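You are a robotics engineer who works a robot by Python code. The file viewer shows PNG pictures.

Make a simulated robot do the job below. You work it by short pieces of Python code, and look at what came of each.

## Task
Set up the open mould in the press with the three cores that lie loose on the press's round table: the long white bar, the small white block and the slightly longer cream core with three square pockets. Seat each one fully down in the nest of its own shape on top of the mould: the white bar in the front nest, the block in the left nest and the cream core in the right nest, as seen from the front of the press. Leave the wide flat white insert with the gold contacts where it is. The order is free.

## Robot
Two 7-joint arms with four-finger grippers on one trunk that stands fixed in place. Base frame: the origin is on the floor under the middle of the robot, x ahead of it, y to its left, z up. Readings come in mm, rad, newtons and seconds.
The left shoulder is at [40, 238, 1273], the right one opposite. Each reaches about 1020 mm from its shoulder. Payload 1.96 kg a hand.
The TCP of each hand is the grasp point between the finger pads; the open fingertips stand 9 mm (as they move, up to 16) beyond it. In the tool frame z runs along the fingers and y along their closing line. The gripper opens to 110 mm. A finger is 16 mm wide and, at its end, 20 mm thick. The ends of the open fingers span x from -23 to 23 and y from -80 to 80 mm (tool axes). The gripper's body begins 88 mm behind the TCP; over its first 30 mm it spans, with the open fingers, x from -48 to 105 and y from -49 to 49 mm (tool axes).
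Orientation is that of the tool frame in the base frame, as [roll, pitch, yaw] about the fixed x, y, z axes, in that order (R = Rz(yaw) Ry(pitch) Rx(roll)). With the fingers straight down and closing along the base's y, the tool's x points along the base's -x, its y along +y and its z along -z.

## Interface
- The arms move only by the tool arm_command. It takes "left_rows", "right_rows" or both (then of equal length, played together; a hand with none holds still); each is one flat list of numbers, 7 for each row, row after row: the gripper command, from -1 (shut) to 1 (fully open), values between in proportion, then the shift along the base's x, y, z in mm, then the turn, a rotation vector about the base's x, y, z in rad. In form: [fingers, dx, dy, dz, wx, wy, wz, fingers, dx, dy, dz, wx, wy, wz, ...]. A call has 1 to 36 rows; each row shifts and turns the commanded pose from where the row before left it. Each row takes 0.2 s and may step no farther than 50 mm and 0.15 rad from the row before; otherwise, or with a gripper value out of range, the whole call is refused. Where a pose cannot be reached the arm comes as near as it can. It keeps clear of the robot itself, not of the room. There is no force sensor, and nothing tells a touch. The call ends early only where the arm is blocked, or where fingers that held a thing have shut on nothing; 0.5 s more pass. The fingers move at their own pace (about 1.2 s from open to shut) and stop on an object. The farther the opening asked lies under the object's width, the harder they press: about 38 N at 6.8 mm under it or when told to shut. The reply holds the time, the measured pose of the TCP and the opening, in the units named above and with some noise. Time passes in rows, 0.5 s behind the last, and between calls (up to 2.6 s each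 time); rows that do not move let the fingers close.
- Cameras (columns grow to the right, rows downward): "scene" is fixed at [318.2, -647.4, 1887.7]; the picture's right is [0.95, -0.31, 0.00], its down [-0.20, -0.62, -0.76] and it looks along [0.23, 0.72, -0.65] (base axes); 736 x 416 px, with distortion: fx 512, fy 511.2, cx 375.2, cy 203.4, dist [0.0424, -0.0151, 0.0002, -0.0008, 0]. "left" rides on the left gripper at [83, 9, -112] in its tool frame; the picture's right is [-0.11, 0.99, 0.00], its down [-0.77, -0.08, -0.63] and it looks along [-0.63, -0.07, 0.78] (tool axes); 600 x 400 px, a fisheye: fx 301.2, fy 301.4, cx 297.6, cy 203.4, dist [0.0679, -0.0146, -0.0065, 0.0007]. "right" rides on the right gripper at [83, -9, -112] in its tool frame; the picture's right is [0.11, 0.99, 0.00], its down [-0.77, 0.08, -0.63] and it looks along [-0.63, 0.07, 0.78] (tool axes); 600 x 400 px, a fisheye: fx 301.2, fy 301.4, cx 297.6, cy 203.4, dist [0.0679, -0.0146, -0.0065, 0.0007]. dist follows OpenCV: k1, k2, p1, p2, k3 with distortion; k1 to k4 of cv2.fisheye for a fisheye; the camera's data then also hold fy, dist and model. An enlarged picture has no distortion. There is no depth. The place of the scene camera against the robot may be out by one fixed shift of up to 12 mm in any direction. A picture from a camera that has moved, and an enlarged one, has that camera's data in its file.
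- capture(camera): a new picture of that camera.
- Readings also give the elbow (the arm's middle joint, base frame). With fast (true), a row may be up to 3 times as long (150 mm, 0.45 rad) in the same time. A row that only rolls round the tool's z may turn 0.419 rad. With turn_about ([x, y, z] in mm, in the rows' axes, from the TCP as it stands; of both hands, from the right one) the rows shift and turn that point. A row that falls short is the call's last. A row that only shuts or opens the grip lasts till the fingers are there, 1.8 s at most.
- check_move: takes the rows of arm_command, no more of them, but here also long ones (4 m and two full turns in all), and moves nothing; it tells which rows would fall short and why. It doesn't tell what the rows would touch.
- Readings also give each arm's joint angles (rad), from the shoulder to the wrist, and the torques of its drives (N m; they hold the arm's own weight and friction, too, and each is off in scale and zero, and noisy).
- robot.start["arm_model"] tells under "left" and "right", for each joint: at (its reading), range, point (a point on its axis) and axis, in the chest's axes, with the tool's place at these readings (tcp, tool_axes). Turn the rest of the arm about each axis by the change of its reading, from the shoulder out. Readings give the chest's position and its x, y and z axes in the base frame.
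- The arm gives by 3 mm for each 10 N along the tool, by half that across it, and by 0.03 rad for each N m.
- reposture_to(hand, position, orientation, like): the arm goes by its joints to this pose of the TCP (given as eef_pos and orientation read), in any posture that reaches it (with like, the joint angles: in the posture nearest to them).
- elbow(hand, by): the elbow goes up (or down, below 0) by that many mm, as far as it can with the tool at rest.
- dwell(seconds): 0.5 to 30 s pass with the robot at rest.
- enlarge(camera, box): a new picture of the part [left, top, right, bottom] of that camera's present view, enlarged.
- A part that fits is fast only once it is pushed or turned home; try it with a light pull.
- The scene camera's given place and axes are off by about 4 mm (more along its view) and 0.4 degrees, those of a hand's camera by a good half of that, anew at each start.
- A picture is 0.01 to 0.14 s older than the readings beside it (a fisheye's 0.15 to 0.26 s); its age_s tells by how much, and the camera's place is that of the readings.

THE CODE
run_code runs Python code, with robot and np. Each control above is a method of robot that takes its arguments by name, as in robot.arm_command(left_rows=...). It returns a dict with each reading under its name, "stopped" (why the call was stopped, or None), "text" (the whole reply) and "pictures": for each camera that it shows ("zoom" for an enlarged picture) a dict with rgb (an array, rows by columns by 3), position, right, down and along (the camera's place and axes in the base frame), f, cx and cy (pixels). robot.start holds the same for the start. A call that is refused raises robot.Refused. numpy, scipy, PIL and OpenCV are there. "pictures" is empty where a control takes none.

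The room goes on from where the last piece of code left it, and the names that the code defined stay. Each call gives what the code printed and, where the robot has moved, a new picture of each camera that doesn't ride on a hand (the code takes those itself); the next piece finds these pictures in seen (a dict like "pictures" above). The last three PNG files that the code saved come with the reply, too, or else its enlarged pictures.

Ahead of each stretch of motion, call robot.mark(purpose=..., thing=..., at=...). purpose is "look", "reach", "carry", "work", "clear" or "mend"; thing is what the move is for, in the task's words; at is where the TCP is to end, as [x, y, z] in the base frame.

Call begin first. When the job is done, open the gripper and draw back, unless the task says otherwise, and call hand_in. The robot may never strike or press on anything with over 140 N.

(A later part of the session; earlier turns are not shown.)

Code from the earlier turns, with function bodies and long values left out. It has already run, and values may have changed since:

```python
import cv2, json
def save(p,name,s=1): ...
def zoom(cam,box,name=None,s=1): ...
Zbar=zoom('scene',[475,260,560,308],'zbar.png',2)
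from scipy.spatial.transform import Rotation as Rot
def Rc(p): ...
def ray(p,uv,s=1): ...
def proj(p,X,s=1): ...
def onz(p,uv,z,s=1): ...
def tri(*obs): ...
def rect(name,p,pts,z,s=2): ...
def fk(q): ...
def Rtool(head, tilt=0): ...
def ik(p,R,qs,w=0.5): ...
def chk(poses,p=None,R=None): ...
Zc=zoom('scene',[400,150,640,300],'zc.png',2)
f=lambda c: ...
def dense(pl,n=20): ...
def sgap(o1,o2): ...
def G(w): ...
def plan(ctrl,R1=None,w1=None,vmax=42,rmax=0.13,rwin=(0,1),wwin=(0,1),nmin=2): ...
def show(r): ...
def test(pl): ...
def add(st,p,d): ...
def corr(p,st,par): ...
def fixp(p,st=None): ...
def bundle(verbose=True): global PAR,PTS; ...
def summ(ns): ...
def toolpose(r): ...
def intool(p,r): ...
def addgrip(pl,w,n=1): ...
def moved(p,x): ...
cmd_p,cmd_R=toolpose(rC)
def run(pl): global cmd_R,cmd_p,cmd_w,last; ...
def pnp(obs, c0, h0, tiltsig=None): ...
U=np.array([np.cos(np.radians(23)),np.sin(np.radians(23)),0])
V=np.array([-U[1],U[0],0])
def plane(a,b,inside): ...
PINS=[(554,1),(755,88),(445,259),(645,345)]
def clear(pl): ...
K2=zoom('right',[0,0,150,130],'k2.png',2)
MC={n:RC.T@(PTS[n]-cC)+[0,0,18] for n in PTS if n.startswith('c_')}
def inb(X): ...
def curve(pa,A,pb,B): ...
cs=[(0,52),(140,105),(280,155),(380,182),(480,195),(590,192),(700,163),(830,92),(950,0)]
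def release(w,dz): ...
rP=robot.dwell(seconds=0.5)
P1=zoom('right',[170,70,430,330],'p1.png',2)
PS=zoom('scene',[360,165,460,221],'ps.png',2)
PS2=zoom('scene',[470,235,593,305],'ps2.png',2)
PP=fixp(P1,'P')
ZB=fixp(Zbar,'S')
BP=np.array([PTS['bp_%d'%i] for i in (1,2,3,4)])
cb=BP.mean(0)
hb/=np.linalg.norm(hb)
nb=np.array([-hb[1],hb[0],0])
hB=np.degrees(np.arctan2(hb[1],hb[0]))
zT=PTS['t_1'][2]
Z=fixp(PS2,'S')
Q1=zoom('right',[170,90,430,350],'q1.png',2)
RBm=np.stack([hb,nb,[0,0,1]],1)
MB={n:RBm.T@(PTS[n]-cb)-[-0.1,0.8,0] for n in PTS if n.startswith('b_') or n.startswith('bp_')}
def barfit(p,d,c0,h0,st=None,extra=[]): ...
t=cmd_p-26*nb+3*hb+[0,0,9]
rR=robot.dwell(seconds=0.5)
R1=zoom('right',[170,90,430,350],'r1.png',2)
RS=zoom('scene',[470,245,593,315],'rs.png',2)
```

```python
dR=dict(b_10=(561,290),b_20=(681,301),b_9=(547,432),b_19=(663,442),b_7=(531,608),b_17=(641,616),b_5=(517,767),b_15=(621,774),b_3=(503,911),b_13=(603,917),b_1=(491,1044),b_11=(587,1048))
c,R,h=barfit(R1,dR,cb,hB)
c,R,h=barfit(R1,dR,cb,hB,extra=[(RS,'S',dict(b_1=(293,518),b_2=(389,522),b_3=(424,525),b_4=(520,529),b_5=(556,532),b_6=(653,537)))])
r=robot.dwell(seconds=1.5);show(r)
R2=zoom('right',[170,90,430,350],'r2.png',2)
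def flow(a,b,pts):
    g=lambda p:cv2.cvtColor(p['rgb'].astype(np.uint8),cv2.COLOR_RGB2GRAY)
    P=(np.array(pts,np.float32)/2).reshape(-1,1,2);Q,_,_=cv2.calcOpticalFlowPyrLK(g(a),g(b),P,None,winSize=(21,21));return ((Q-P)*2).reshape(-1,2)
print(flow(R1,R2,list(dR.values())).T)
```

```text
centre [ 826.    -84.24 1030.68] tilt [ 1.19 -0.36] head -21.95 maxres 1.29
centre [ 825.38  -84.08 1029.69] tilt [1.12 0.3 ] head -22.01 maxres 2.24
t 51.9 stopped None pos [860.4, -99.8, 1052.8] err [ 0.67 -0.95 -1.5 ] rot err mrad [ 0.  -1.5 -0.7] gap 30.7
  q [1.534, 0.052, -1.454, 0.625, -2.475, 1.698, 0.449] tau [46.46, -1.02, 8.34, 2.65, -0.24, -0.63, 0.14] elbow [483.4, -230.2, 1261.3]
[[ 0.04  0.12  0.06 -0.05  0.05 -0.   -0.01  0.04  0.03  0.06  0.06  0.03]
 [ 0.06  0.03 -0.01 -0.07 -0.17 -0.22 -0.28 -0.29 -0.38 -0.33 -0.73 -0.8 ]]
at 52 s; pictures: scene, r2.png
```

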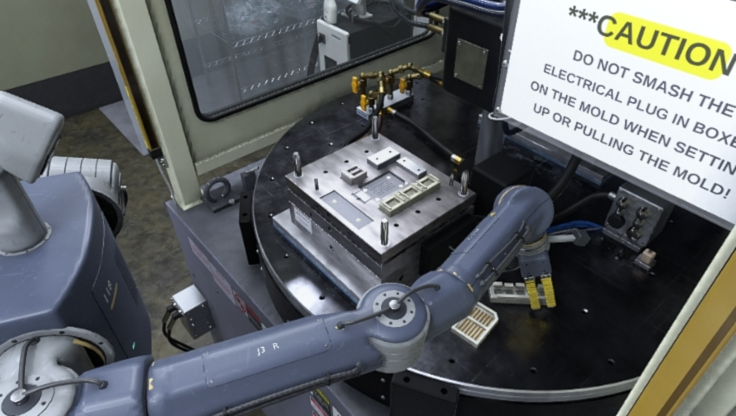

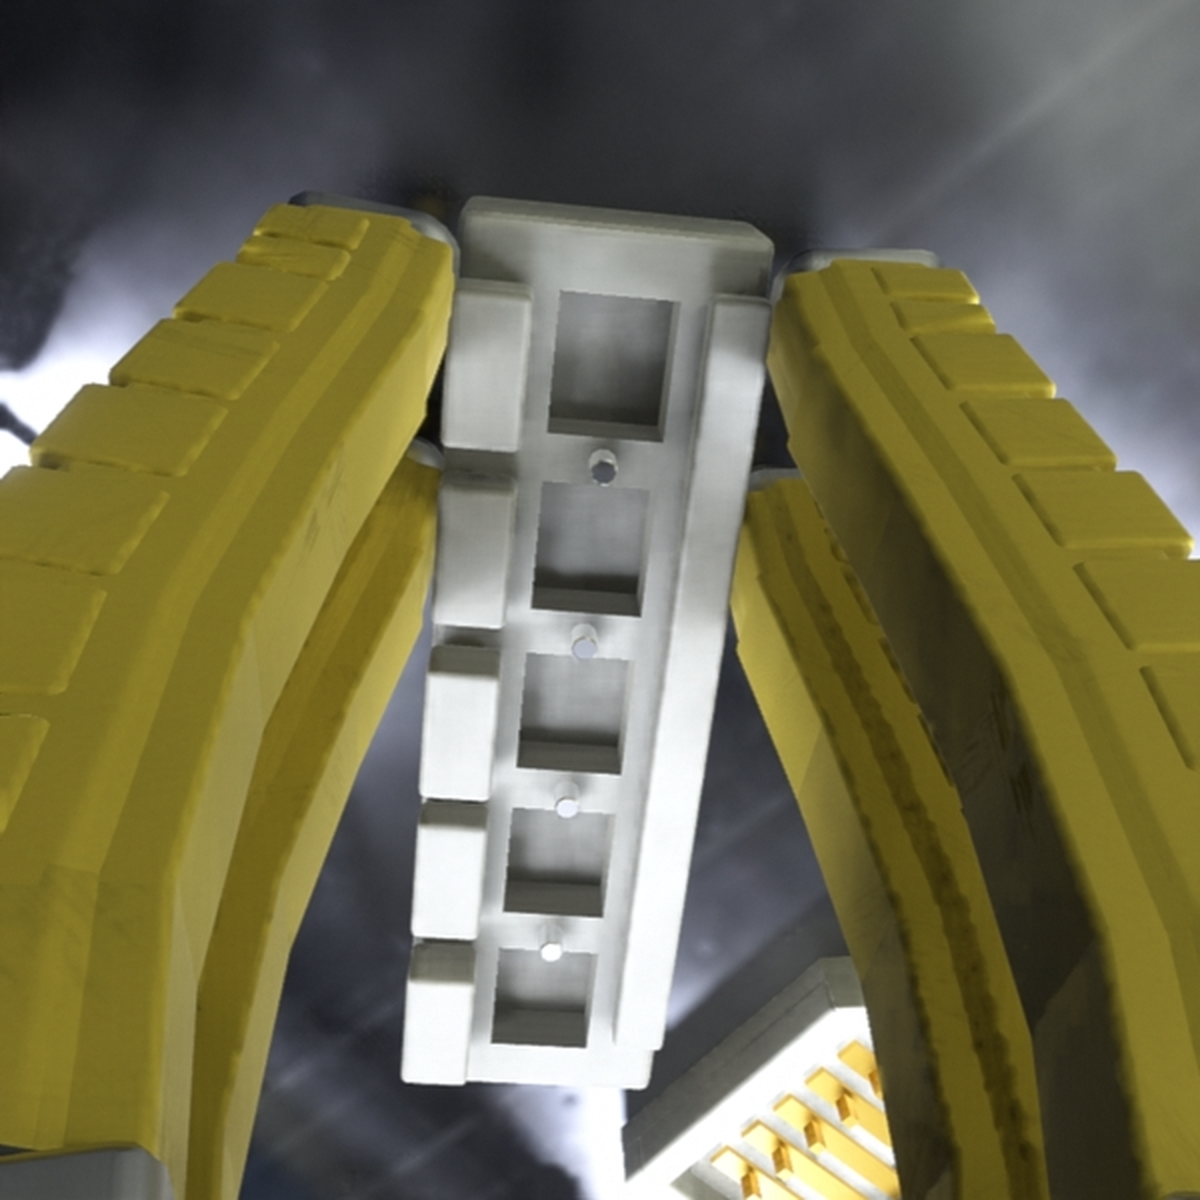

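```python
tp,Rt=toolpose(rR);bc=Rt.T@(c-tp);bR=Rt.T@R;print(bc)
cF=summ(['m_F%d'%i for i in (1,2,3,4)])
Rw=Rot.from_euler('z',-67.05,degrees=True).as_matrix()
RF=Rw@Rot.from_euler('x',0.5,degrees=True).as_matrix()@bR.T
tF=np.r_[cF[:2],cF[2]+12]-RF@bc;print(tF,RF[:,2])
pl=plan([[858,-104,1105],[770,-130,1175],[650,-105,1292],[570,50,1300],[tF[0],tF[1],1280],tF],RF,vmax=27,rwin=(.15,.85));test(pl);clear(pl)
rows=np.vstack([pl['rows'],[-1,0,0,-20,0,0,0]]);print(robot.check_move(right_rows=[float(x) for x in rows.ravel()])['text'])
S=np.array([(a,n,z) for a in np.linspace(-62.5,62.5,14) for n in (-18,0,18) for z in (0,23)])@bR.T+bc
S=np.vstack([S,[(x,y,z) for x in (-23,23) for y in (-42,42) for z in (15,-20,-50)]])
cab=cb+np.array([(-140,15,100),(-93,12,64),(-75,12,55),(-57,15,44),(-43,17,38),(-28,22,31),(-12,30,25),(4,40,21),(23,57,17)])@RBm.T
def boxd(X,u0,u1,v0,v1,z1):
    u=X@U;v=X@V;return np.sqrt(np.maximum(0,np.maximum(u0-u,u-u1))**2+np.maximum(0,np.maximum(v0-v,v-v1))**2+np.maximum(0,X[:,2]-z1)**2).min()
q=np.array(rR['right_joint angles'])
for p,Rr in zip(pl['P'],pl['Rs']):
    X=S@Rr.T+p;q,e=ik(p,Rr,q)
    pin=min(np.sqrt(np.maximum(0,np.linalg.norm(X[:,:2]-pp,axis=1)-8)**2+np.maximum(0,X[:,2]-1252)**2).min() for pp in PINS)
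    print(p.round(),'mould %.0f box %.0f cream %.0f pin %.0f cable %.0f'%(boxd(X,485,752,-235,85,1194),boxd(X,585,745,-260,-235,1155),boxd(X,567,715,-170,-135,1214),pin,np.linalg.norm(X[:,None]-dense(cab)[None],axis=2).min()),q[4:])
```

```text
[-43.77  -1.43   9.32]
m_F1 centre [ 512.28  117.91 1193.97] len [ 39.67 128.52  39.69 128.43] ang [  22.99  112.89 -156.88  -67.1 ]
[ 526.16   82.3  1229.29] [ 0.12 -0.31 -0.94]
25 rows every row is in reach
[[ 859.  -99. 1059.   54.  214.]
 [ 858. -101. 1072.   45.  215.]
 [ 851. -104. 1093.   32.  215.]
 [ 838. -109. 1115.   21.  214.]
 [ 821. -115. 1134.   16.  213.]
 [ 801. -120. 1151.   12.  213.]
 [ 781. -123. 1168.    7.  213.]
 [ 761. -124. 1185.    2.  212.]
 [ 741. -122. 1203.   -5.  211.]
 [ 722. -120. 1222.  -13.  207.]
 [ 703. -116. 1240.  -21.  190.]
 [ 684. -109. 1257.   -3.  170.]
 [ 665.  -97. 1271.   13.  149.]
 [ 648.  -82. 1283.   11.  125.]
 [ 631.  -62. 1291.    9.  100.]
 [ 617.  -40. 1295.    9.   75.]
 [ 604.  -17. 1296.   17.   54.]
 [ 592.    6. 1297.   41.   38.]
 [ 578.   29. 1297.   66.   37.]
 [ 563.   51. 1295.   91.   51.]
 [ 545.   69. 1288.  116.   68.]
 [ 531.   79. 1268.  133.   81.]
 [ 527.   82. 1247.  139.   85.]
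 [ 526.   82. 1234.  140.   86.]
 [ 526.   82. 1229.  140.   86.]]
every row is in reach
[ 859.  -99. 1059.] mould 107 box 82 cream 172 pin 125 cable 25 [-2.47  1.71  0.45]
[ 858. -101. 1072.] mould 108 box 83 cream 173 pin 126 cable 25 [-2.47  1.73  0.44]
[ 851. -104. 1093.] mould 109 box 84 cream 174 pin 129 cable 29 [-2.47  1.77  0.45]
[ 838. -109. 1115.] mould 108 box 83 cream 173 pin 134 cable 39 [-2.47  1.83  0.48]
[ 821. -115. 1134.] mould 106 box 81 cream 171 pin 140 cable 53 [-2.47  1.88  0.52]
[ 801. -120. 1151.] mould 100 box 75 cream 165 pin 144 cable 62 [-2.49  1.95  0.59]
[ 781. -123. 1168.] mould 92 box 67 cream 157 pin 148 cable 69 [-2.49  2.01  0.66]
[ 761. -124. 1185.] mould 83 box 58 cream 148 pin 133 cable 77 [-2.5   2.08  0.72]
[ 741. -122. 1203.] mould 72 box 54 cream 137 pin 116 cable 90 [-2.5   2.14  0.78]
[ 722. -120. 1222.] mould 61 box 57 cream 125 pin 99 cable 105 [-2.5   2.2   0.83]
[ 703. -116. 1240.] mould 53 box 67 cream 113 pin 81 cable 122 [-2.5   2.26  0.88]
[ 684. -109. 1257.] mould 52 box 82 cream 100 pin 62 cable 134 [-2.49  2.32  0.93]
[ 665.  -97. 1271.] mould 56 box 96 cream 87 pin 40 cable 143 [-2.49  2.38  0.98]
[ 648.  -82. 1283.] mould 66 box 107 cream 74 pin 17 cable 151 [-2.49  2.43  1.03]
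[ 631.  -62. 1291.] mould 73 box 114 cream 65 pin 15 cable 158 [-2.49  2.48  1.09]
[ 617.  -40. 1295.] mould 78 box 118 cream 61 pin 20 cable 164 [-2.49  2.52  1.15]
[ 604.  -17. 1296.] mould 79 box 119 cream 61 pin 23 cable 170 [-2.49  2.56  1.21]
[ 592.    6. 1297.] mould 80 box 120 cream 60 pin 24 cable 175 [-2.49  2.6   1.26]
[ 578.   29. 1297.] mould 79 box 121 cream 60 pin 23 cable 182 [-2.5   2.63  1.32]
[ 563.   51. 1295.] mould 77 box 126 cream 58 pin 23 cable 192 [-2.5   2.67  1.38]
[ 545.   69. 1288.] mould 71 box 131 cream 52 pin 36 cable 202 [-2.51  2.69  1.44]
[ 531.   79. 1268.] mould 51 box 126 cream 37 pin 49 cable 199 [-2.53  2.69  1.5 ]
[ 527.   82. 1247.] mould 29 box 116 cream 25 pin 53 cable 188 [-2.55  2.68  1.54]
[ 526.   82. 1234.] mould 16 box 110 cream 15 pin 54 cable 181 [-2.57  2.68  1.56]
[ 526.   82. 1229.] mould 12 box 107 cream 12 pin 54 cable 179 [-2.57  2.67  1.57]
at 52 s; pictures: scene
```

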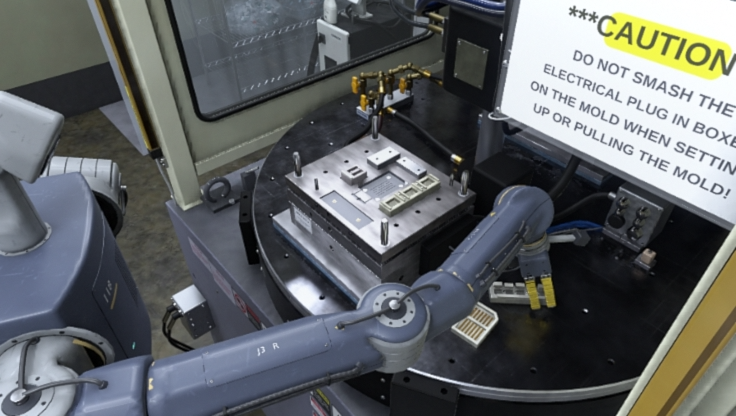

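```python
robot.mark(purpose='carry',thing='long white bar',at=[float(tF[0]),float(tF[1]),1213])
t=tF+[0.5,0.8,1]
pl=plan([[858,-104,1105],[770,-130,1175],[655,-105,1300],[590,50,1305],[t[0],t[1],1280],t],RF,vmax=27,rwin=(.15,.8));test(pl)
run(pl);rT=robot.dwell(seconds=0.5);show(rT)
T0p=robot.capture(camera='right')['pictures']['right'];save(T0p,'t0.png',2)
T1=zoom('right',[170,90,430,350],'t1.png',2)
TS=zoom('scene',[295,165,418,235],'ts.png',2)
```

```text
25 rows every row is in reach
t 57.1 stopped None pos [528.3, 82.6, 1230.1] err [ 1.64 -0.5  -0.19] rot err mrad [ 0.24 -0.2   2.37] gap 30.7
  q [1.93, -0.038, -1.574, 1.484, -2.281, 2.424, 1.737] tau [35.15, 4.24, 14.59, -0.44, -0.1, -0.29, 0.05] elbow [451.8, -189.4, 1430.3]
t 57.6 stopped None pos [528.4, 82.5, 1230.5] err [ 1.74 -0.6   0.21] rot err mrad [ 0.24 -0.2   2.37] gap 30.7
  q [1.932, -0.038, -1.574, 1.484, -2.281, 2.424, 1.735] tau [35.18, 3.07, 14.55, -0.49, -0.03, -0.24, -0.01] elbow [455.1, -187.6, 1430.4]
at 58 s; pictures: scene, t0.png, t1.png, ts.png
```

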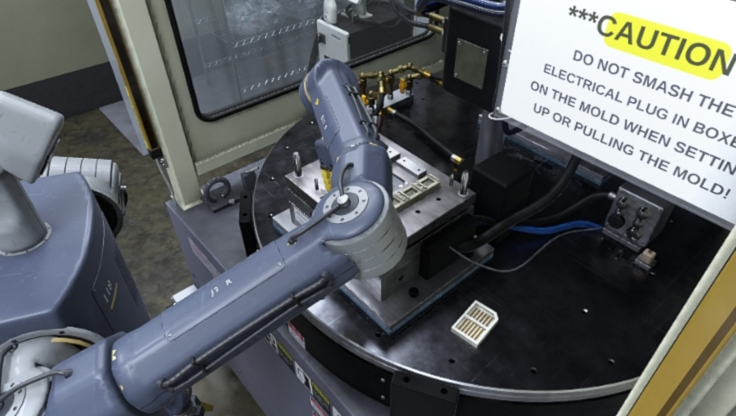

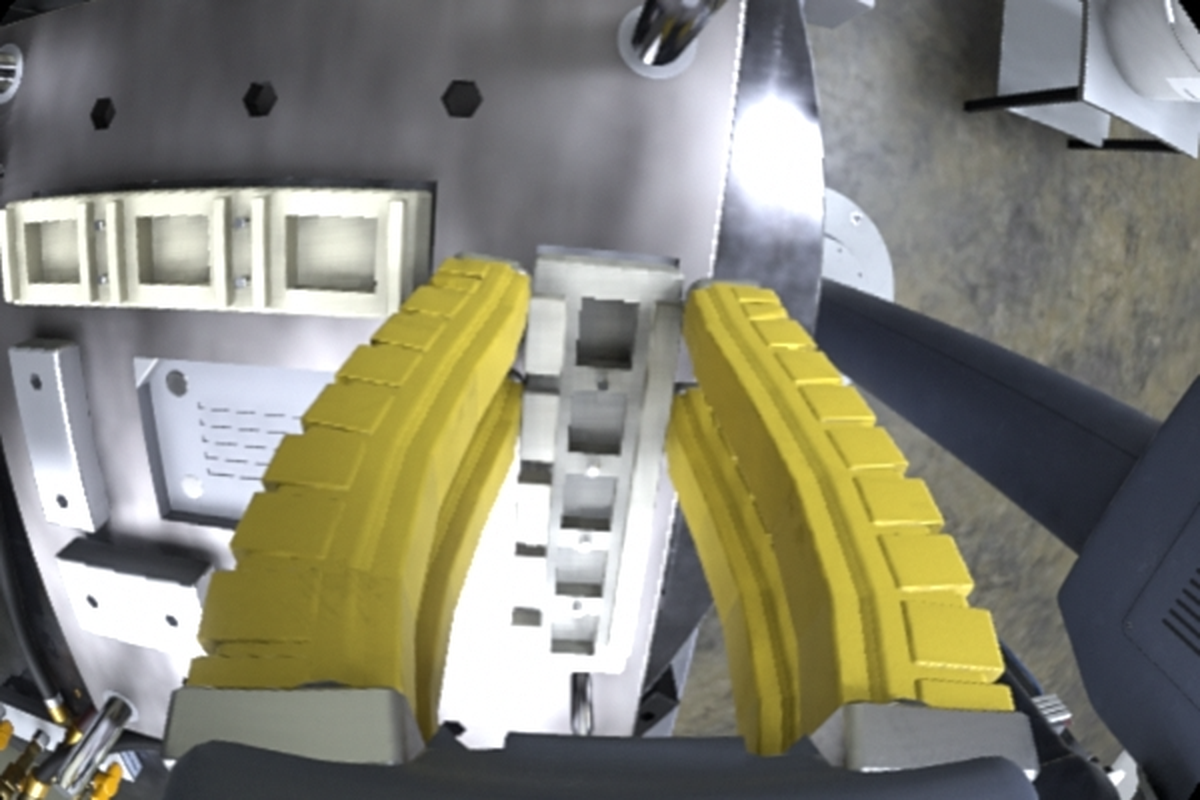

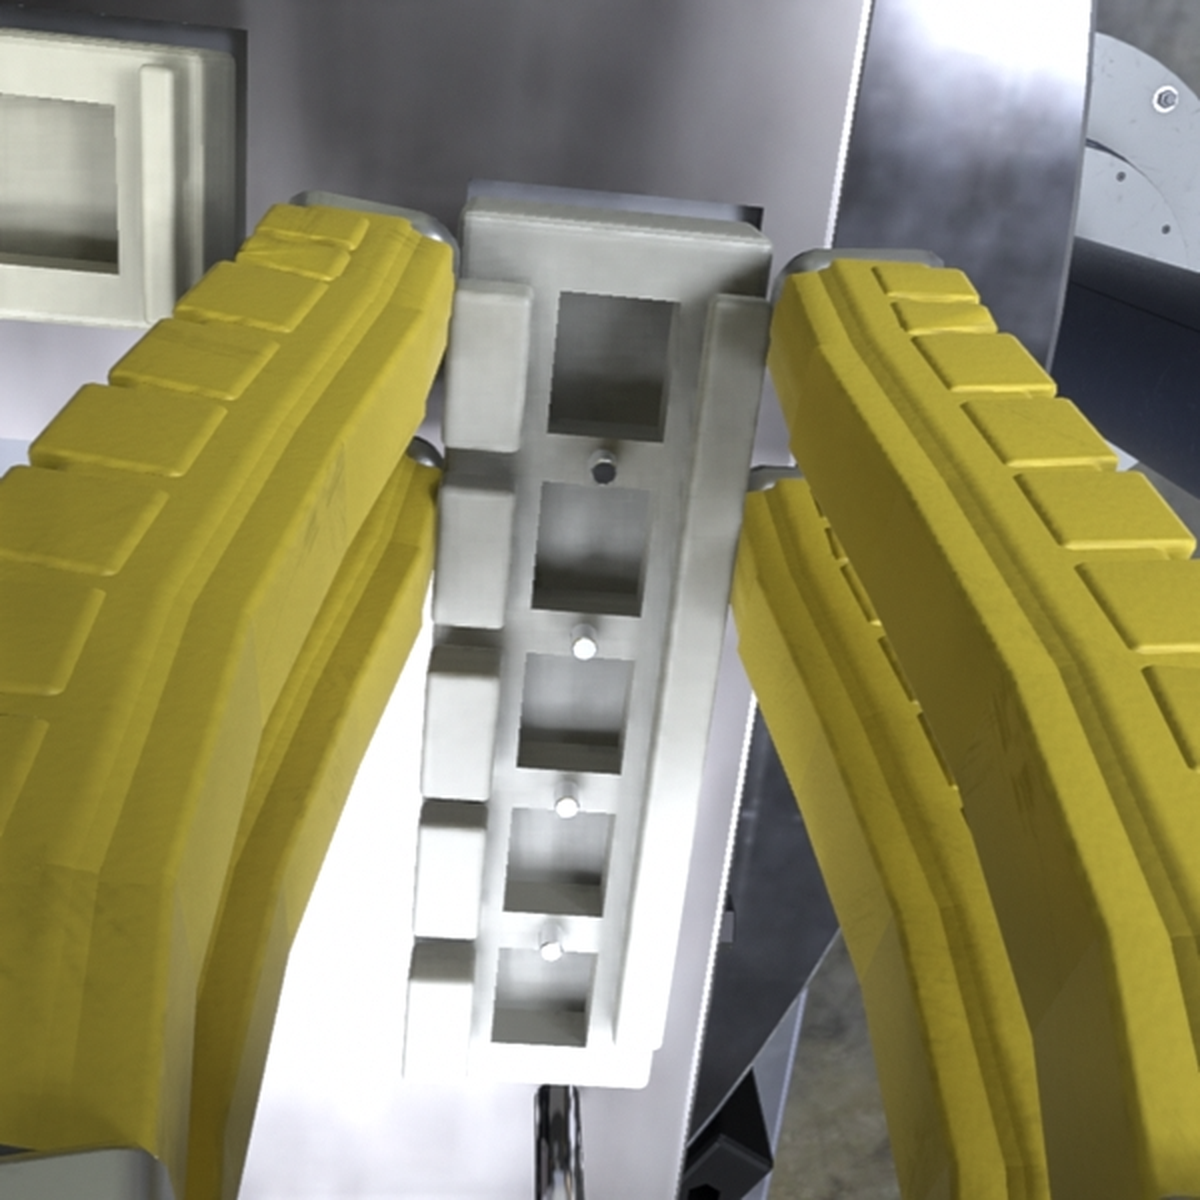

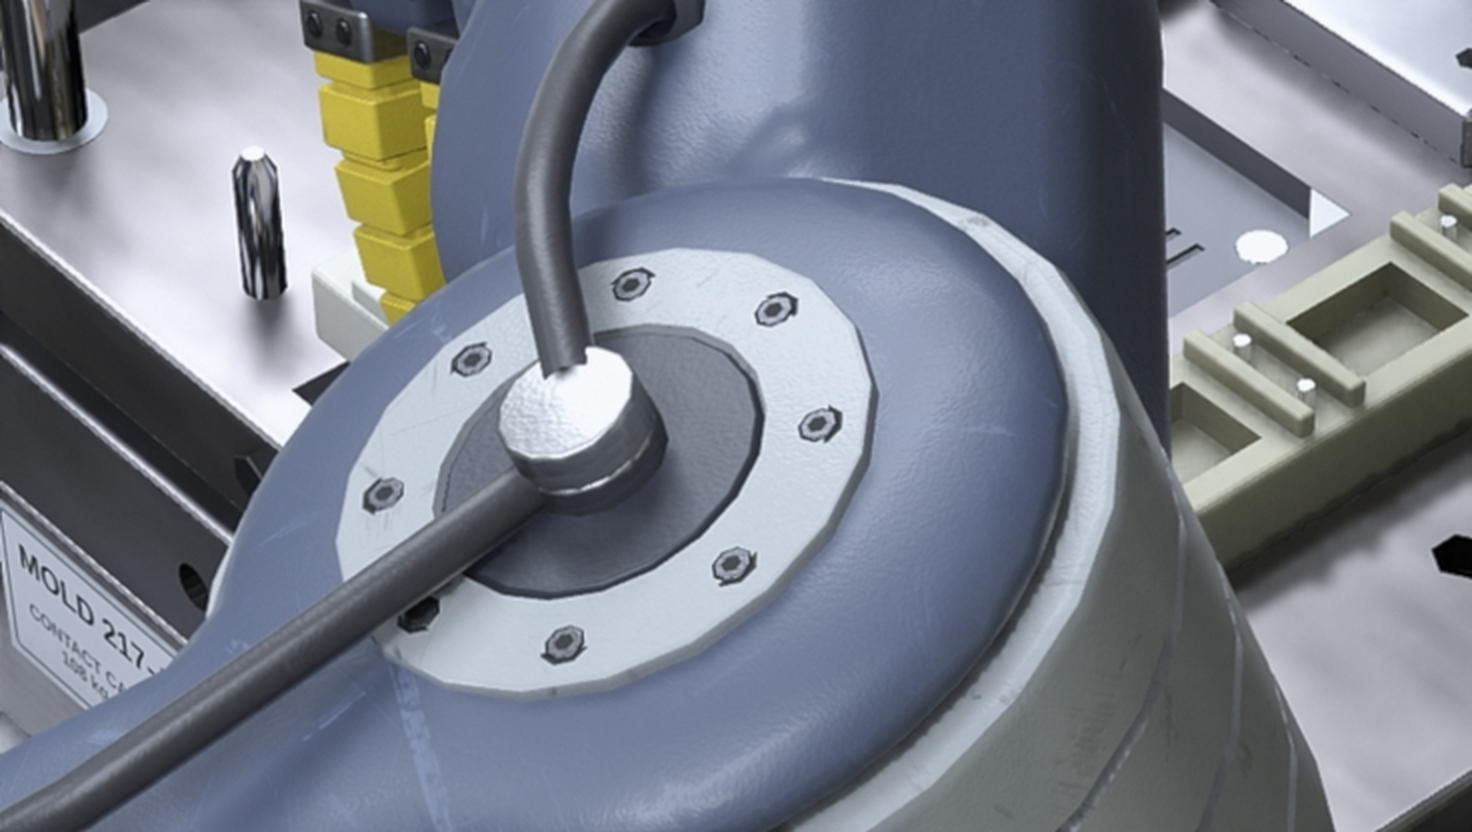

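```python
T2=zoom('right',[205,30,355,180],'t2.png',2)
T3=zoom('right',[30,30,200,200],'t3.png',2)
T4=zoom('right',[215,270,335,390],'t4.png',2)
```

```text
at 58 s; pictures: t2.png, t3.png, t4.png
```

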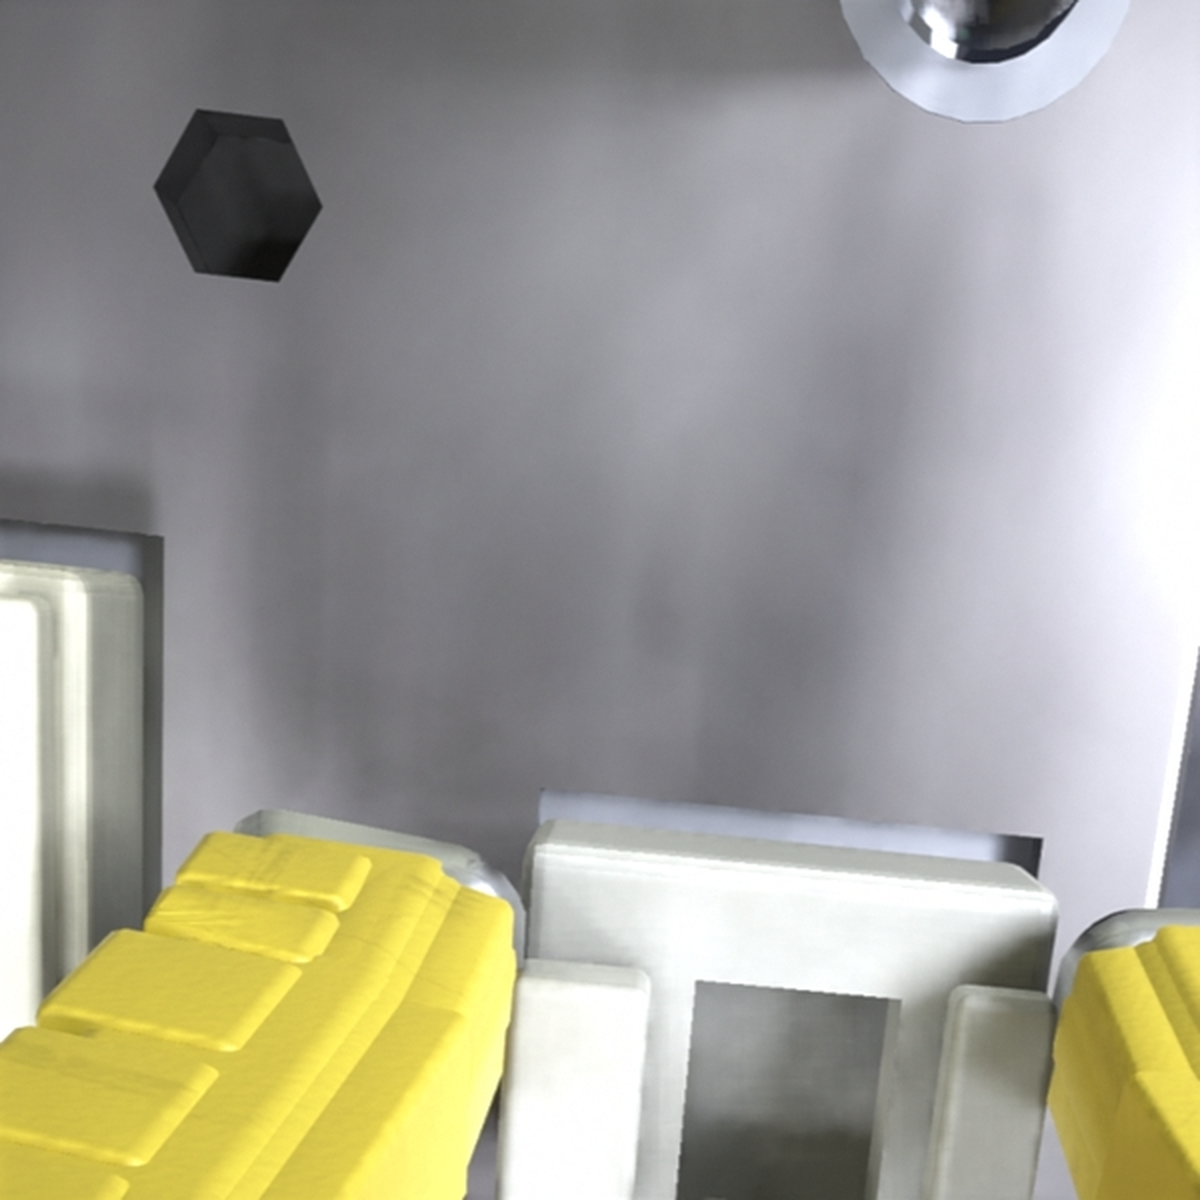

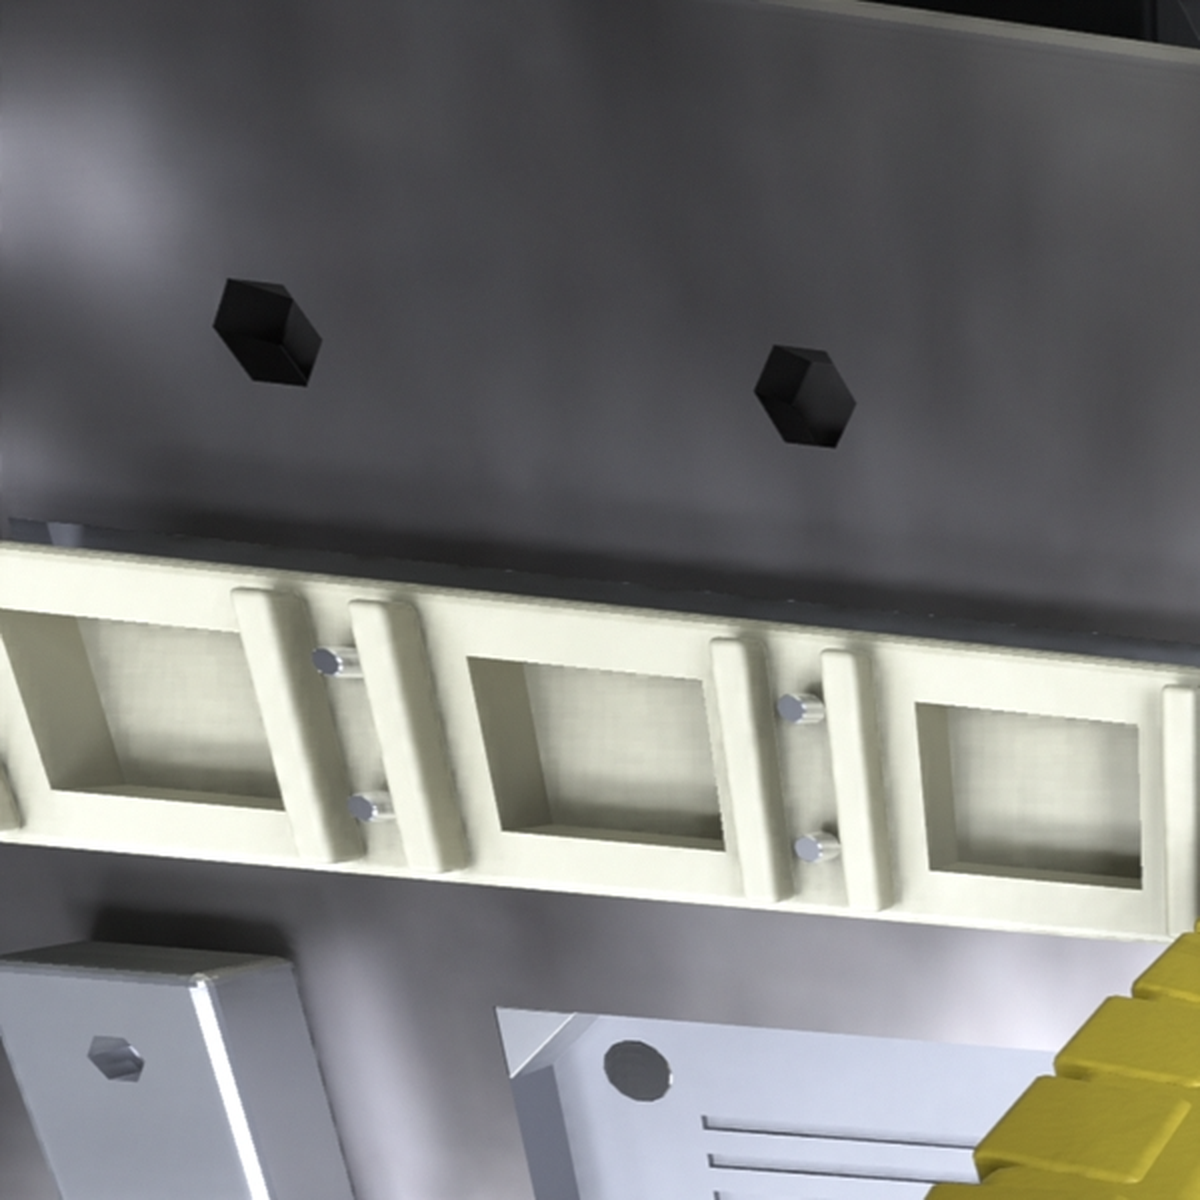

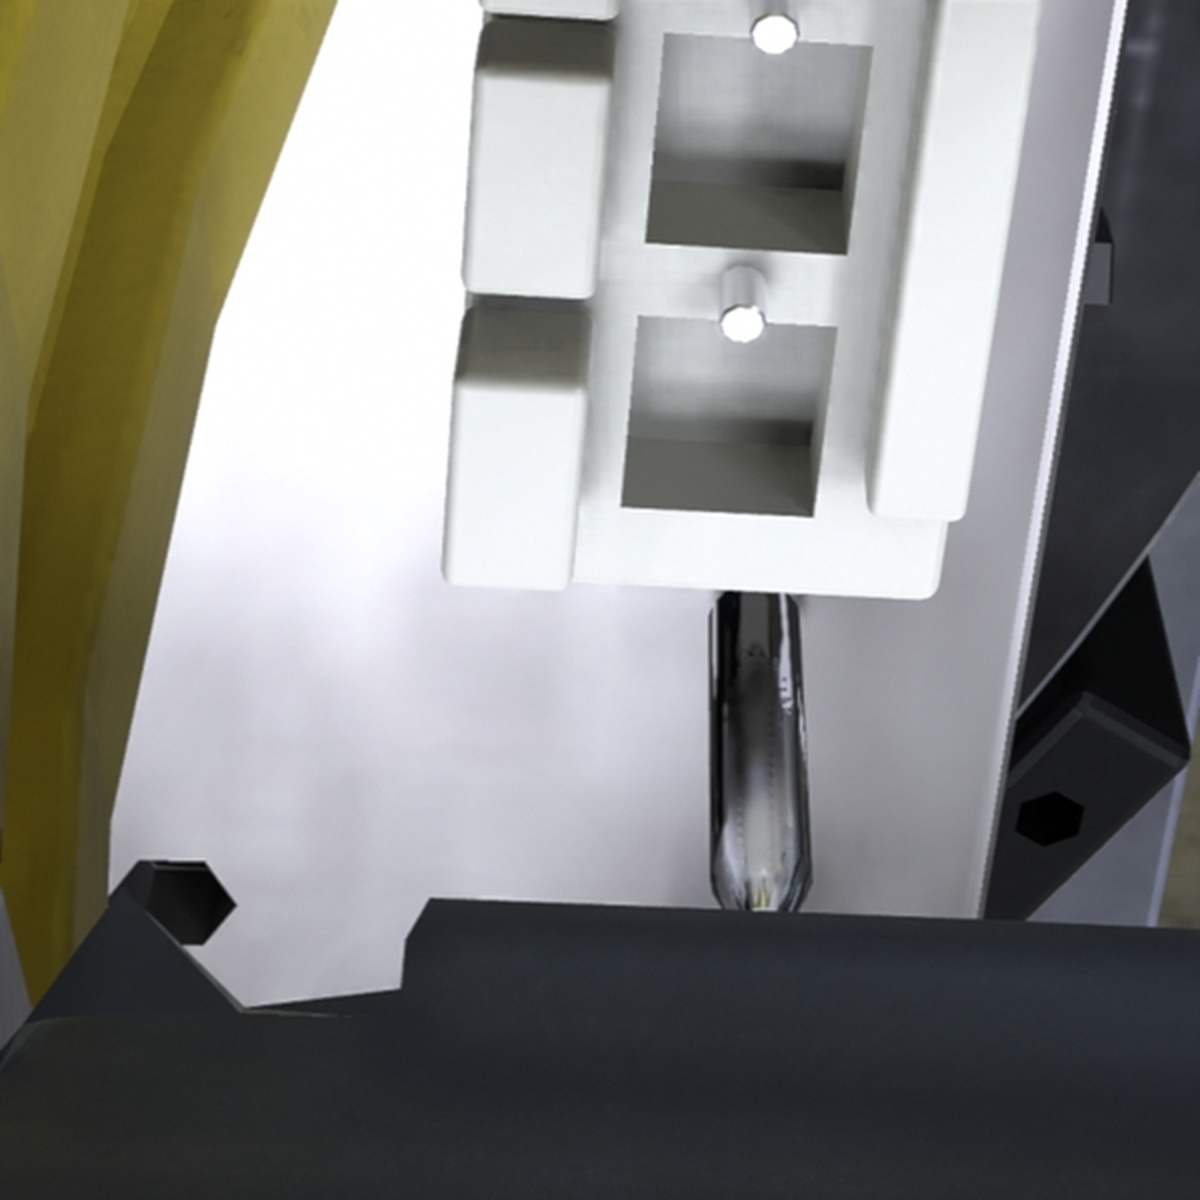

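```python
add('T',T2,dict(h_1=(238,196),m_R1=(163,536),m_F2=(541,789),m_F1=(1043,837)))
add('T',T3,dict(h_3=(268,333),h_2=(805,396),m_C2=(495,1007)))
add('T',T4,dict(h_4=(172,902)))
bundle();cF=summ(['m_F%d'%i for i in (1,2,3,4)]);cR=summ(['m_R%d'%i for i in (1,2,3,4)])
dT=dict(b_10=(561,290),b_20=(681,301),b_9=(547,432),b_19=(663,442),b_7=(531,608),b_17=(641,616),b_5=(517,767),b_15=(621,774),b_3=(503,910),b_13=(602,917),b_1=(491,1042),b_11=(586,1047))
c,R,h=barfit(T1,dT,cF+[0,0,12],-67,'T',extra=[(T4,'T',dict(b_1=(620,507),b_11=(814,517),b_2=(637,315),b_3=(645,242),b_13=(847,255),b_4=(663,32))),(T2,'T',dict(b_10=(695,980),b_20=(902,999)))])
print('bar offset u v z',(c-cF)@U,(c-cF)@V,(c-cF)[2])
print(proj(fixp(TS,'S'),np.array([(-62.5,-18,0),(-62.5,-18,16.3)])@R.T+c,2),proj(fixp(TS,'S'),PTS['m_F4'],2))
print(proj(fixp(T2,'T'),np.array([(62.5,18,16.3),(62.5,-18,16.3),(62.5,18,0)])@R.T+c,2))
c2,R2_,h2=pnp([(fixp(T3,'T'),[MC[n] for n in ('c_1','c_2','c_3','c_4','c_9','c_10','c_7')],[(1140,724),(1142,890),(929,869),(916,701),(500,830),(467,656),(51,789)]),(fixp(PS,'S'),[MC[n] for n in ('c_2','c_3','c_4','c_9','c_10','c_7','c_8')],[(366,555),(503,476),(602,545),(761,327),(860,393),(1005,185),(1104,247)])],[649,110,1191],-157)
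print('cream',(c2-cR)@U,(c2-cR)@V,c2[2]+18-PTS['d_R1'][2],PTS['c_1'][2]-PTS['t_1'][2])
```

```text
rms 0.5657676952189788 [('c_5', 'S', array([-1.9,  1.7])), ('c_8', 'H', array([-2.4, -0. ])), ('c_6', 'S', array([-1.9,  0.4])), ('c_9', 'H', array([1.8, 0.2]))]
S [ 4.52  5.   -7.59 -4.84  1.43 -7.56]
M [-0.39  1.01  1.6   1.01 -3.41  3.6 ]
A [ 0.28 -0.21 -0.46  0.29 -0.35 -0.54]
B [ 0.09  0.    0.22 -0.23 -0.81  0.15]
D [-0.47 -0.12 -0.12 -0.43  2.51 -0.77]
G [-0.16  0.5  -0.43  0.61 -0.07  1.15]
H [ 0.16 -0.01  0.26  0.59 -0.82 -0.41]
I [ 0.77 -0.15  0.37 -0.6  -1.72 -0.7 ]
K [ 0.65  0.26  0.62  0.53 -0.33  0.3 ]
N [-0.48 -0.65  0.31 -1.23  0.58 -0.  ]
O [-0.55  0.56 -1.19  2.15 -1.08 -0.74]
P [-0.02 -0.07 -0.03 -0.37 -0.17 -0.42]
T [-0.29 -0.13  0.5   0.7   0.47  0.02]
b_1 [ 785.21  -32.61 1039.46] sd [0.36 0.38 1.44]
bp_1 [ 800.96  -46.18 1043.28] sd [0.36 0.37 1.43]
c_1 [ 693.33 -236.39 1042.13] sd [0.34 0.37 1.41]
d_F1 [ 527.51   82.46 1189.4 ] sd [0.29 0.34 1.36]
g_1 [ 728.03  -81.18 1030.39] sd [0.36 0.33 1.44]
h_1 [ 592.99   40.58 1193.28] sd [0.24 0.31 1.36]
i_1 [ 664.03 -114.15 1034.77] sd [0.33 0.34 1.49]
k_1 [ 615.9  -159.04 1044.25] sd [0.28 0.34 1.42]
kp_1 [ 628.79 -162.28 1047.72] sd [0.28 0.34 1.42]
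m_C2 [ 663.61  157.2  1193.4 ] sd [0.31 0.35 1.35]
p_1 [ 554.4     1.69 1250.82] sd [0.39 0.46 1.47]
q_1 [ 471.59  199.04 1223.34] sd [0.39 0.41 1.37]
t_1 [ 765.26 -239.4  1023.18] sd [0.36 0.39 1.43]
m_F1 centre [ 512.59  117.96 1193.4 ] len [ 39.69 128.37  39.69 128.34] ang [  23.05  112.91 -156.9   -67.09]
m_R1 centre [ 650.15  110.21 1193.4 ] len [149.48  37.86 149.41  37.62] ang [  22.87  112.96 -157.04  -67.14]
centre [ 514.64  117.57 1205.71] tilt [ 0.31 -0.92] head -67.1 maxres 2.32
bar offset u v z 1.7245089961101496 -1.1629242207356842 12.312443997624541
[[313.65 339.51]
 [305.83 266.19]] [[292.12 389.77]]
[[ 522.25  837.8 ]
 [1069.57  890.99]
 [ 533.93  810.57]]
centre [ 649.86  111.07 1190.4 ] tilt [-0.33  0.09] head -157.13 maxres 2.59
cream 0.06843472686583099 0.9083187307188537 19.00837280978112 18.943138113322448
at 58 s; pictures: none, as the robot has not moved
```

```python
t=cmd_p-1.7*U+1.2*V
robot.mark(purpose='carry',thing='long white bar',at=[float(t[0]),float(t[1]),float(t[2]-17.5)])
run(plan([t-[0,0,4],t-[0,0,8],t-[0,0,17.5]],vmax=5));rU=robot.dwell(seconds=0.5);show(rU)
U1=zoom('right',[170,90,430,350],'u1.png',2)
U2=zoom('right',[205,30,355,180],'u2.png',2)
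US=zoom('scene',[295,165,418,235],'us.png',2)
U3=zoom('right',[20,20,190,190]);U4=zoom('right',[215,270,335,390])
```

```text
t 59.0 stopped None pos [525.2, 84.2, 1215.1] err [0.57 0.66 2.31] rot err mrad [2.99 0.99 3.37] gap 30.7
  q [1.902, -0.035, -1.574, 1.51, -2.293, 2.41, 1.77] tau [35.25, 3.81, 14.52, -0.35, 0.11, -0.29, 0.12] elbow [454.6, -189.2, 1414.7]
t 59.5 stopped None pos [525.2, 84.1, 1215.1] err [0.57 0.56 2.31] rot err mrad [2.99 0.99 3.37] gap 30.7
  q [1.902, -0.035, -1.574, 1.51, -2.293, 2.41, 1.77] tau [36.11, 2.97, 13.59, 0.6, -0.03, -0.12, 0.02] elbow [454.6, -189.2, 1414.7]
at 60 s; pictures: scene, u1.png, u2.png, us.png
```

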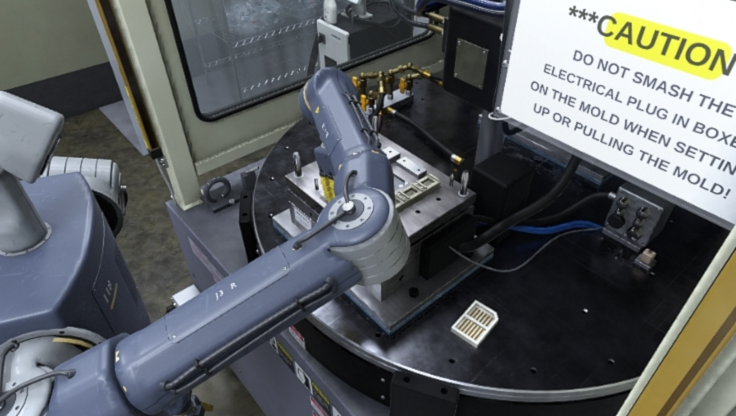

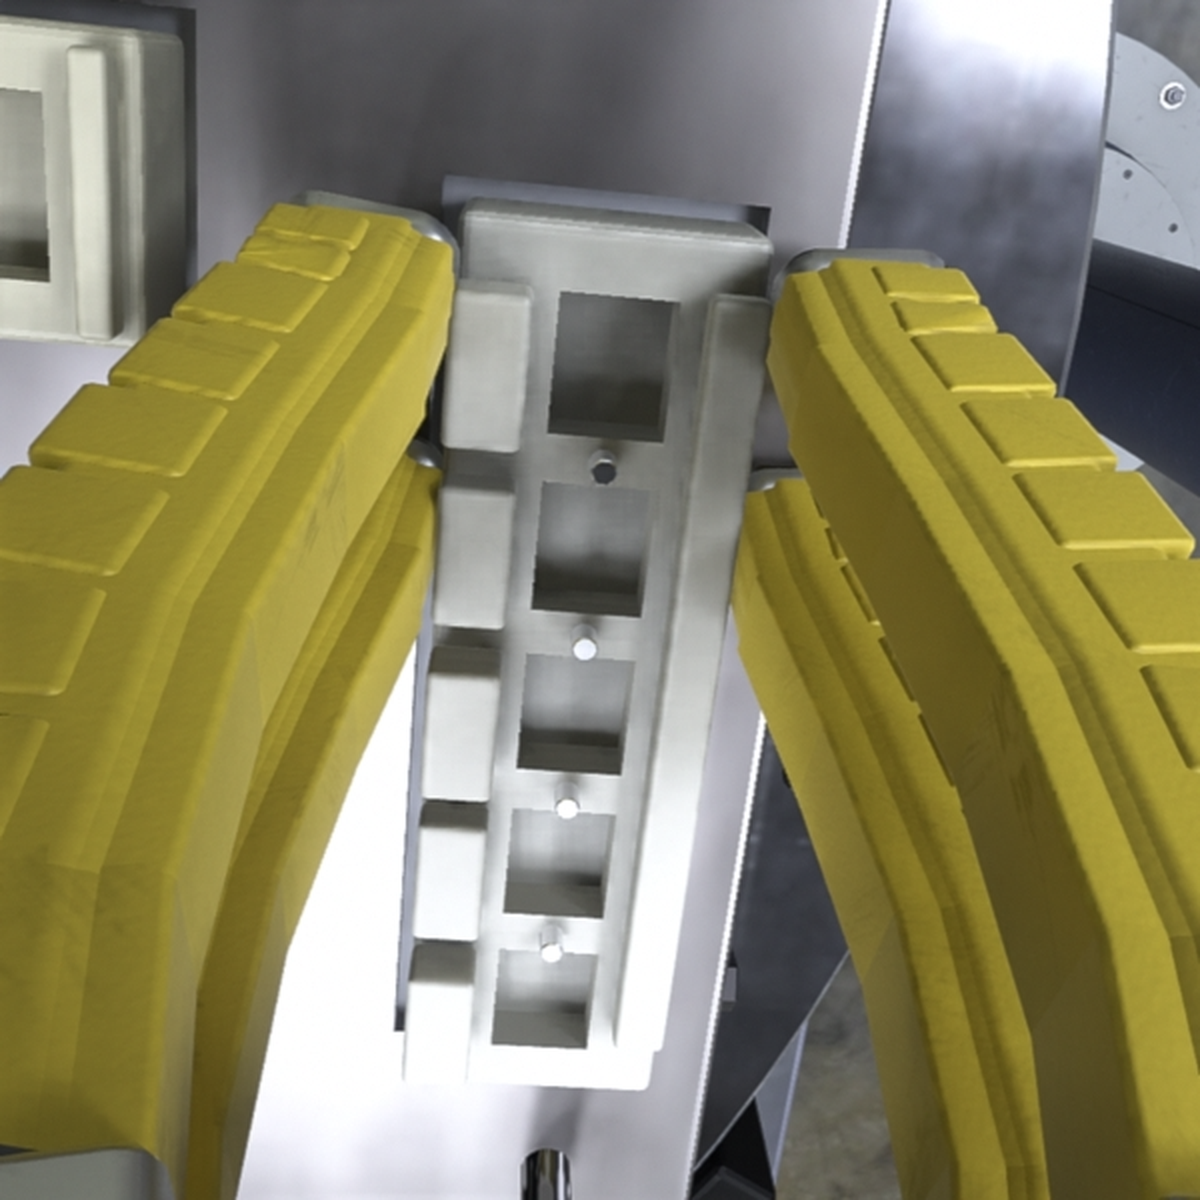

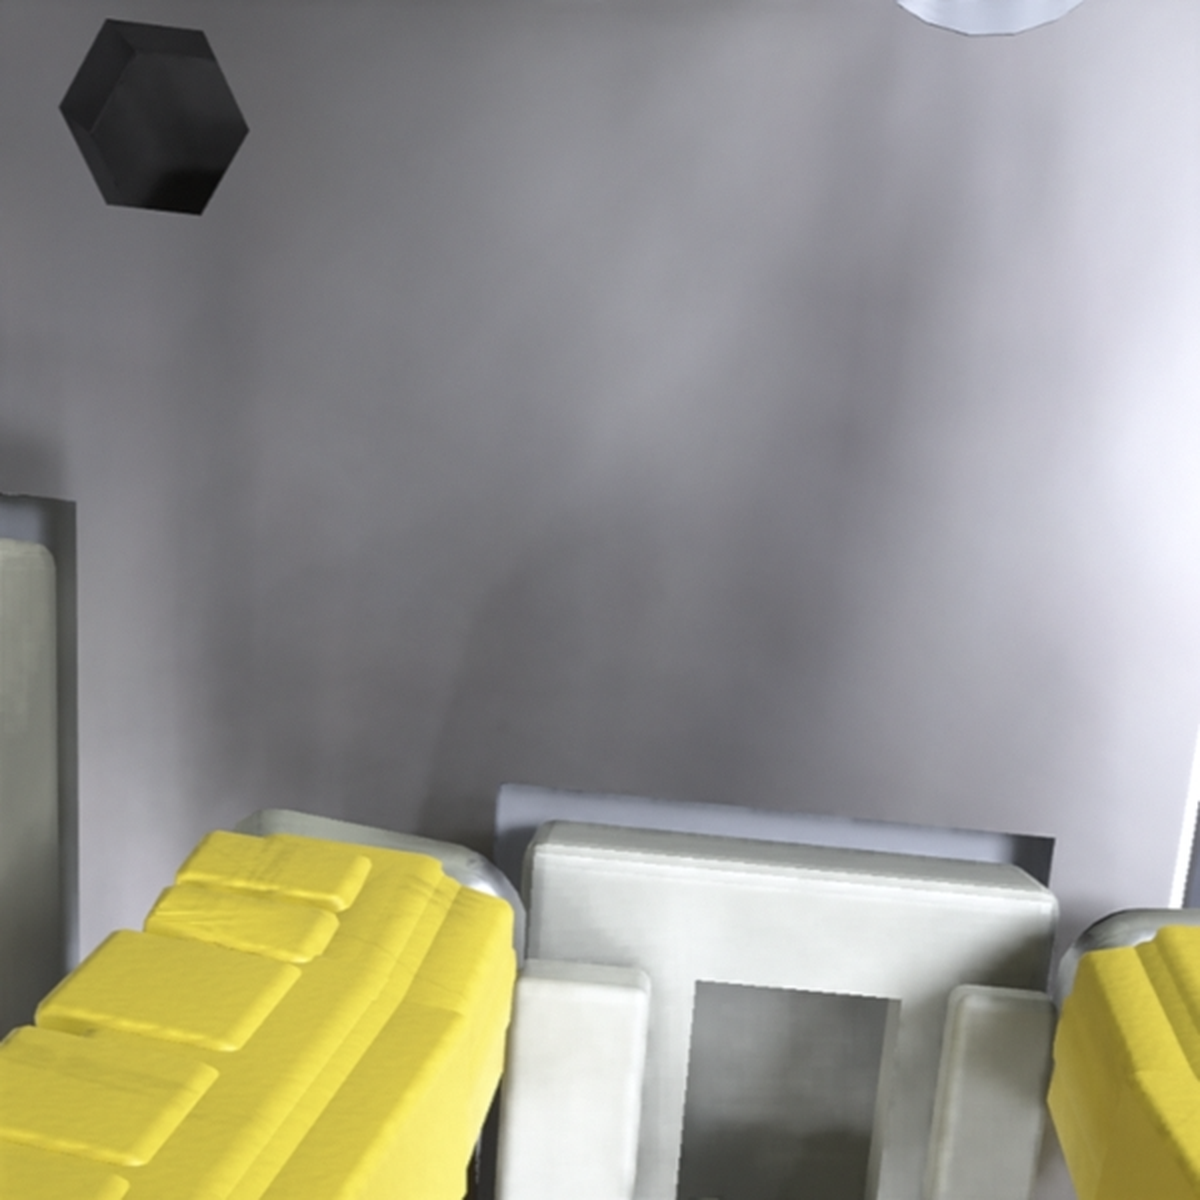

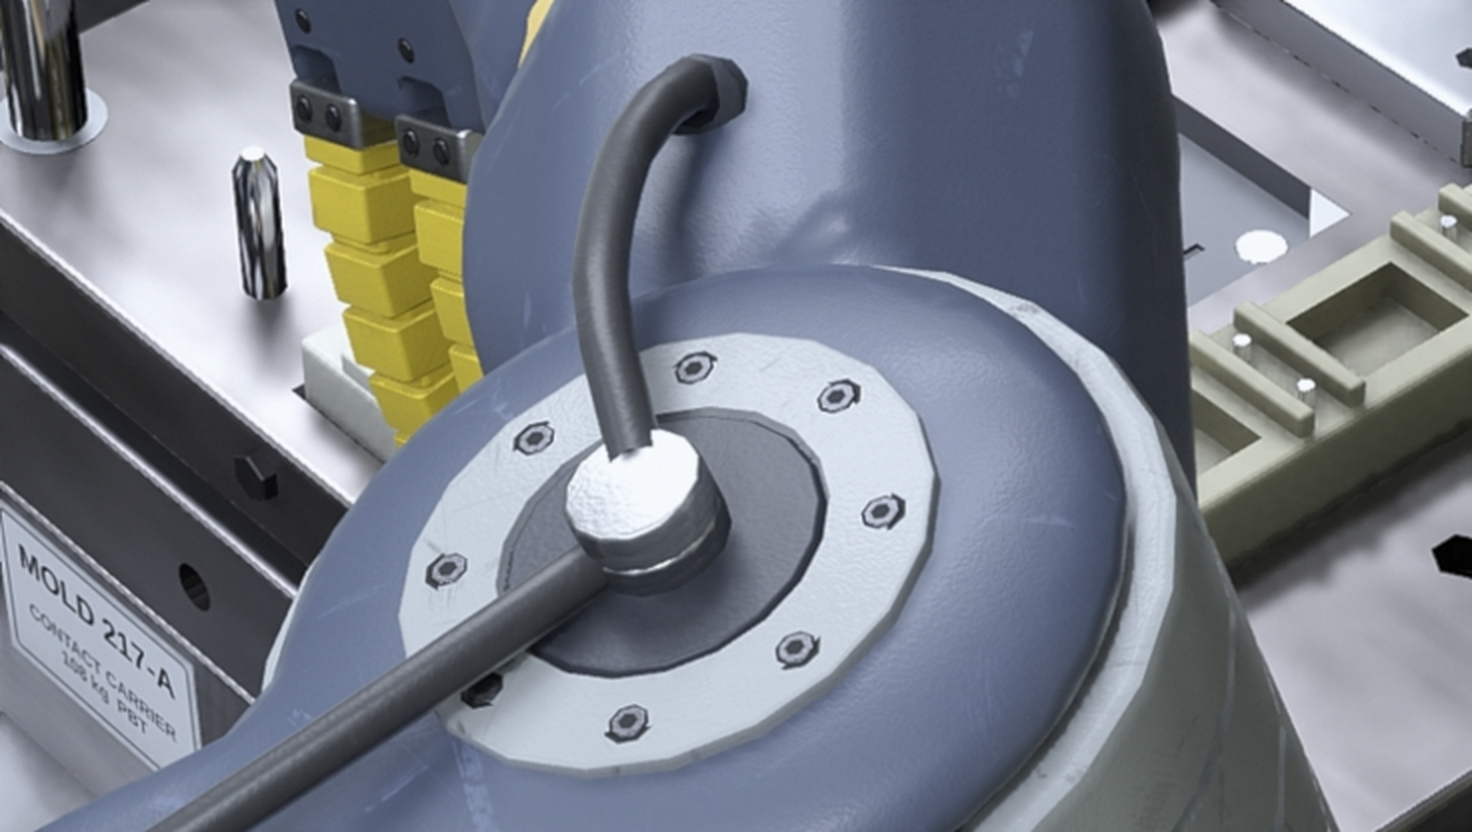

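```python
robot.mark(purpose='work',thing='long white bar',at=[525,84,1214])
run(plan([cmd_p+0.4*U+[0,0,-2]],vmax=2))
robot.mark(purpose='clear',thing='long white bar',at=[615,-235,1290])
rV=release(45,3.5)
V1=zoom('right',[170,90,430,350],'v1.png',2)
```

```text
t 60.0 stopped None pos [524.7, 82.4, 1213.6] err [-0.3  -1.3   2.81] rot err mrad [ 3.74 -0.75  0.03] gap 30.7
  q [1.899, -0.035, -1.573, 1.511, -2.295, 2.409, 1.773] tau [32.32, 3.03, 13.06, 0.31, 0.14, -0.25, 0.17] elbow [458.9, -188.6, 1415.5]
t 60.8 stopped None pos [525.2, 83.7, 1214.0] err [ 0.2  -0.   -0.29] rot err mrad [ 3.74 -0.75  0.03] gap 45.4
  q [1.904, -0.037, -1.573, 1.508, -2.292, 2.41, 1.772] tau [35.11, 3.19, 13.65, -0.86, 0.15, -0.21, 0.12] elbow [458.2, -189.8, 1416.5]
at 61 s; pictures: scene, v1.png
```

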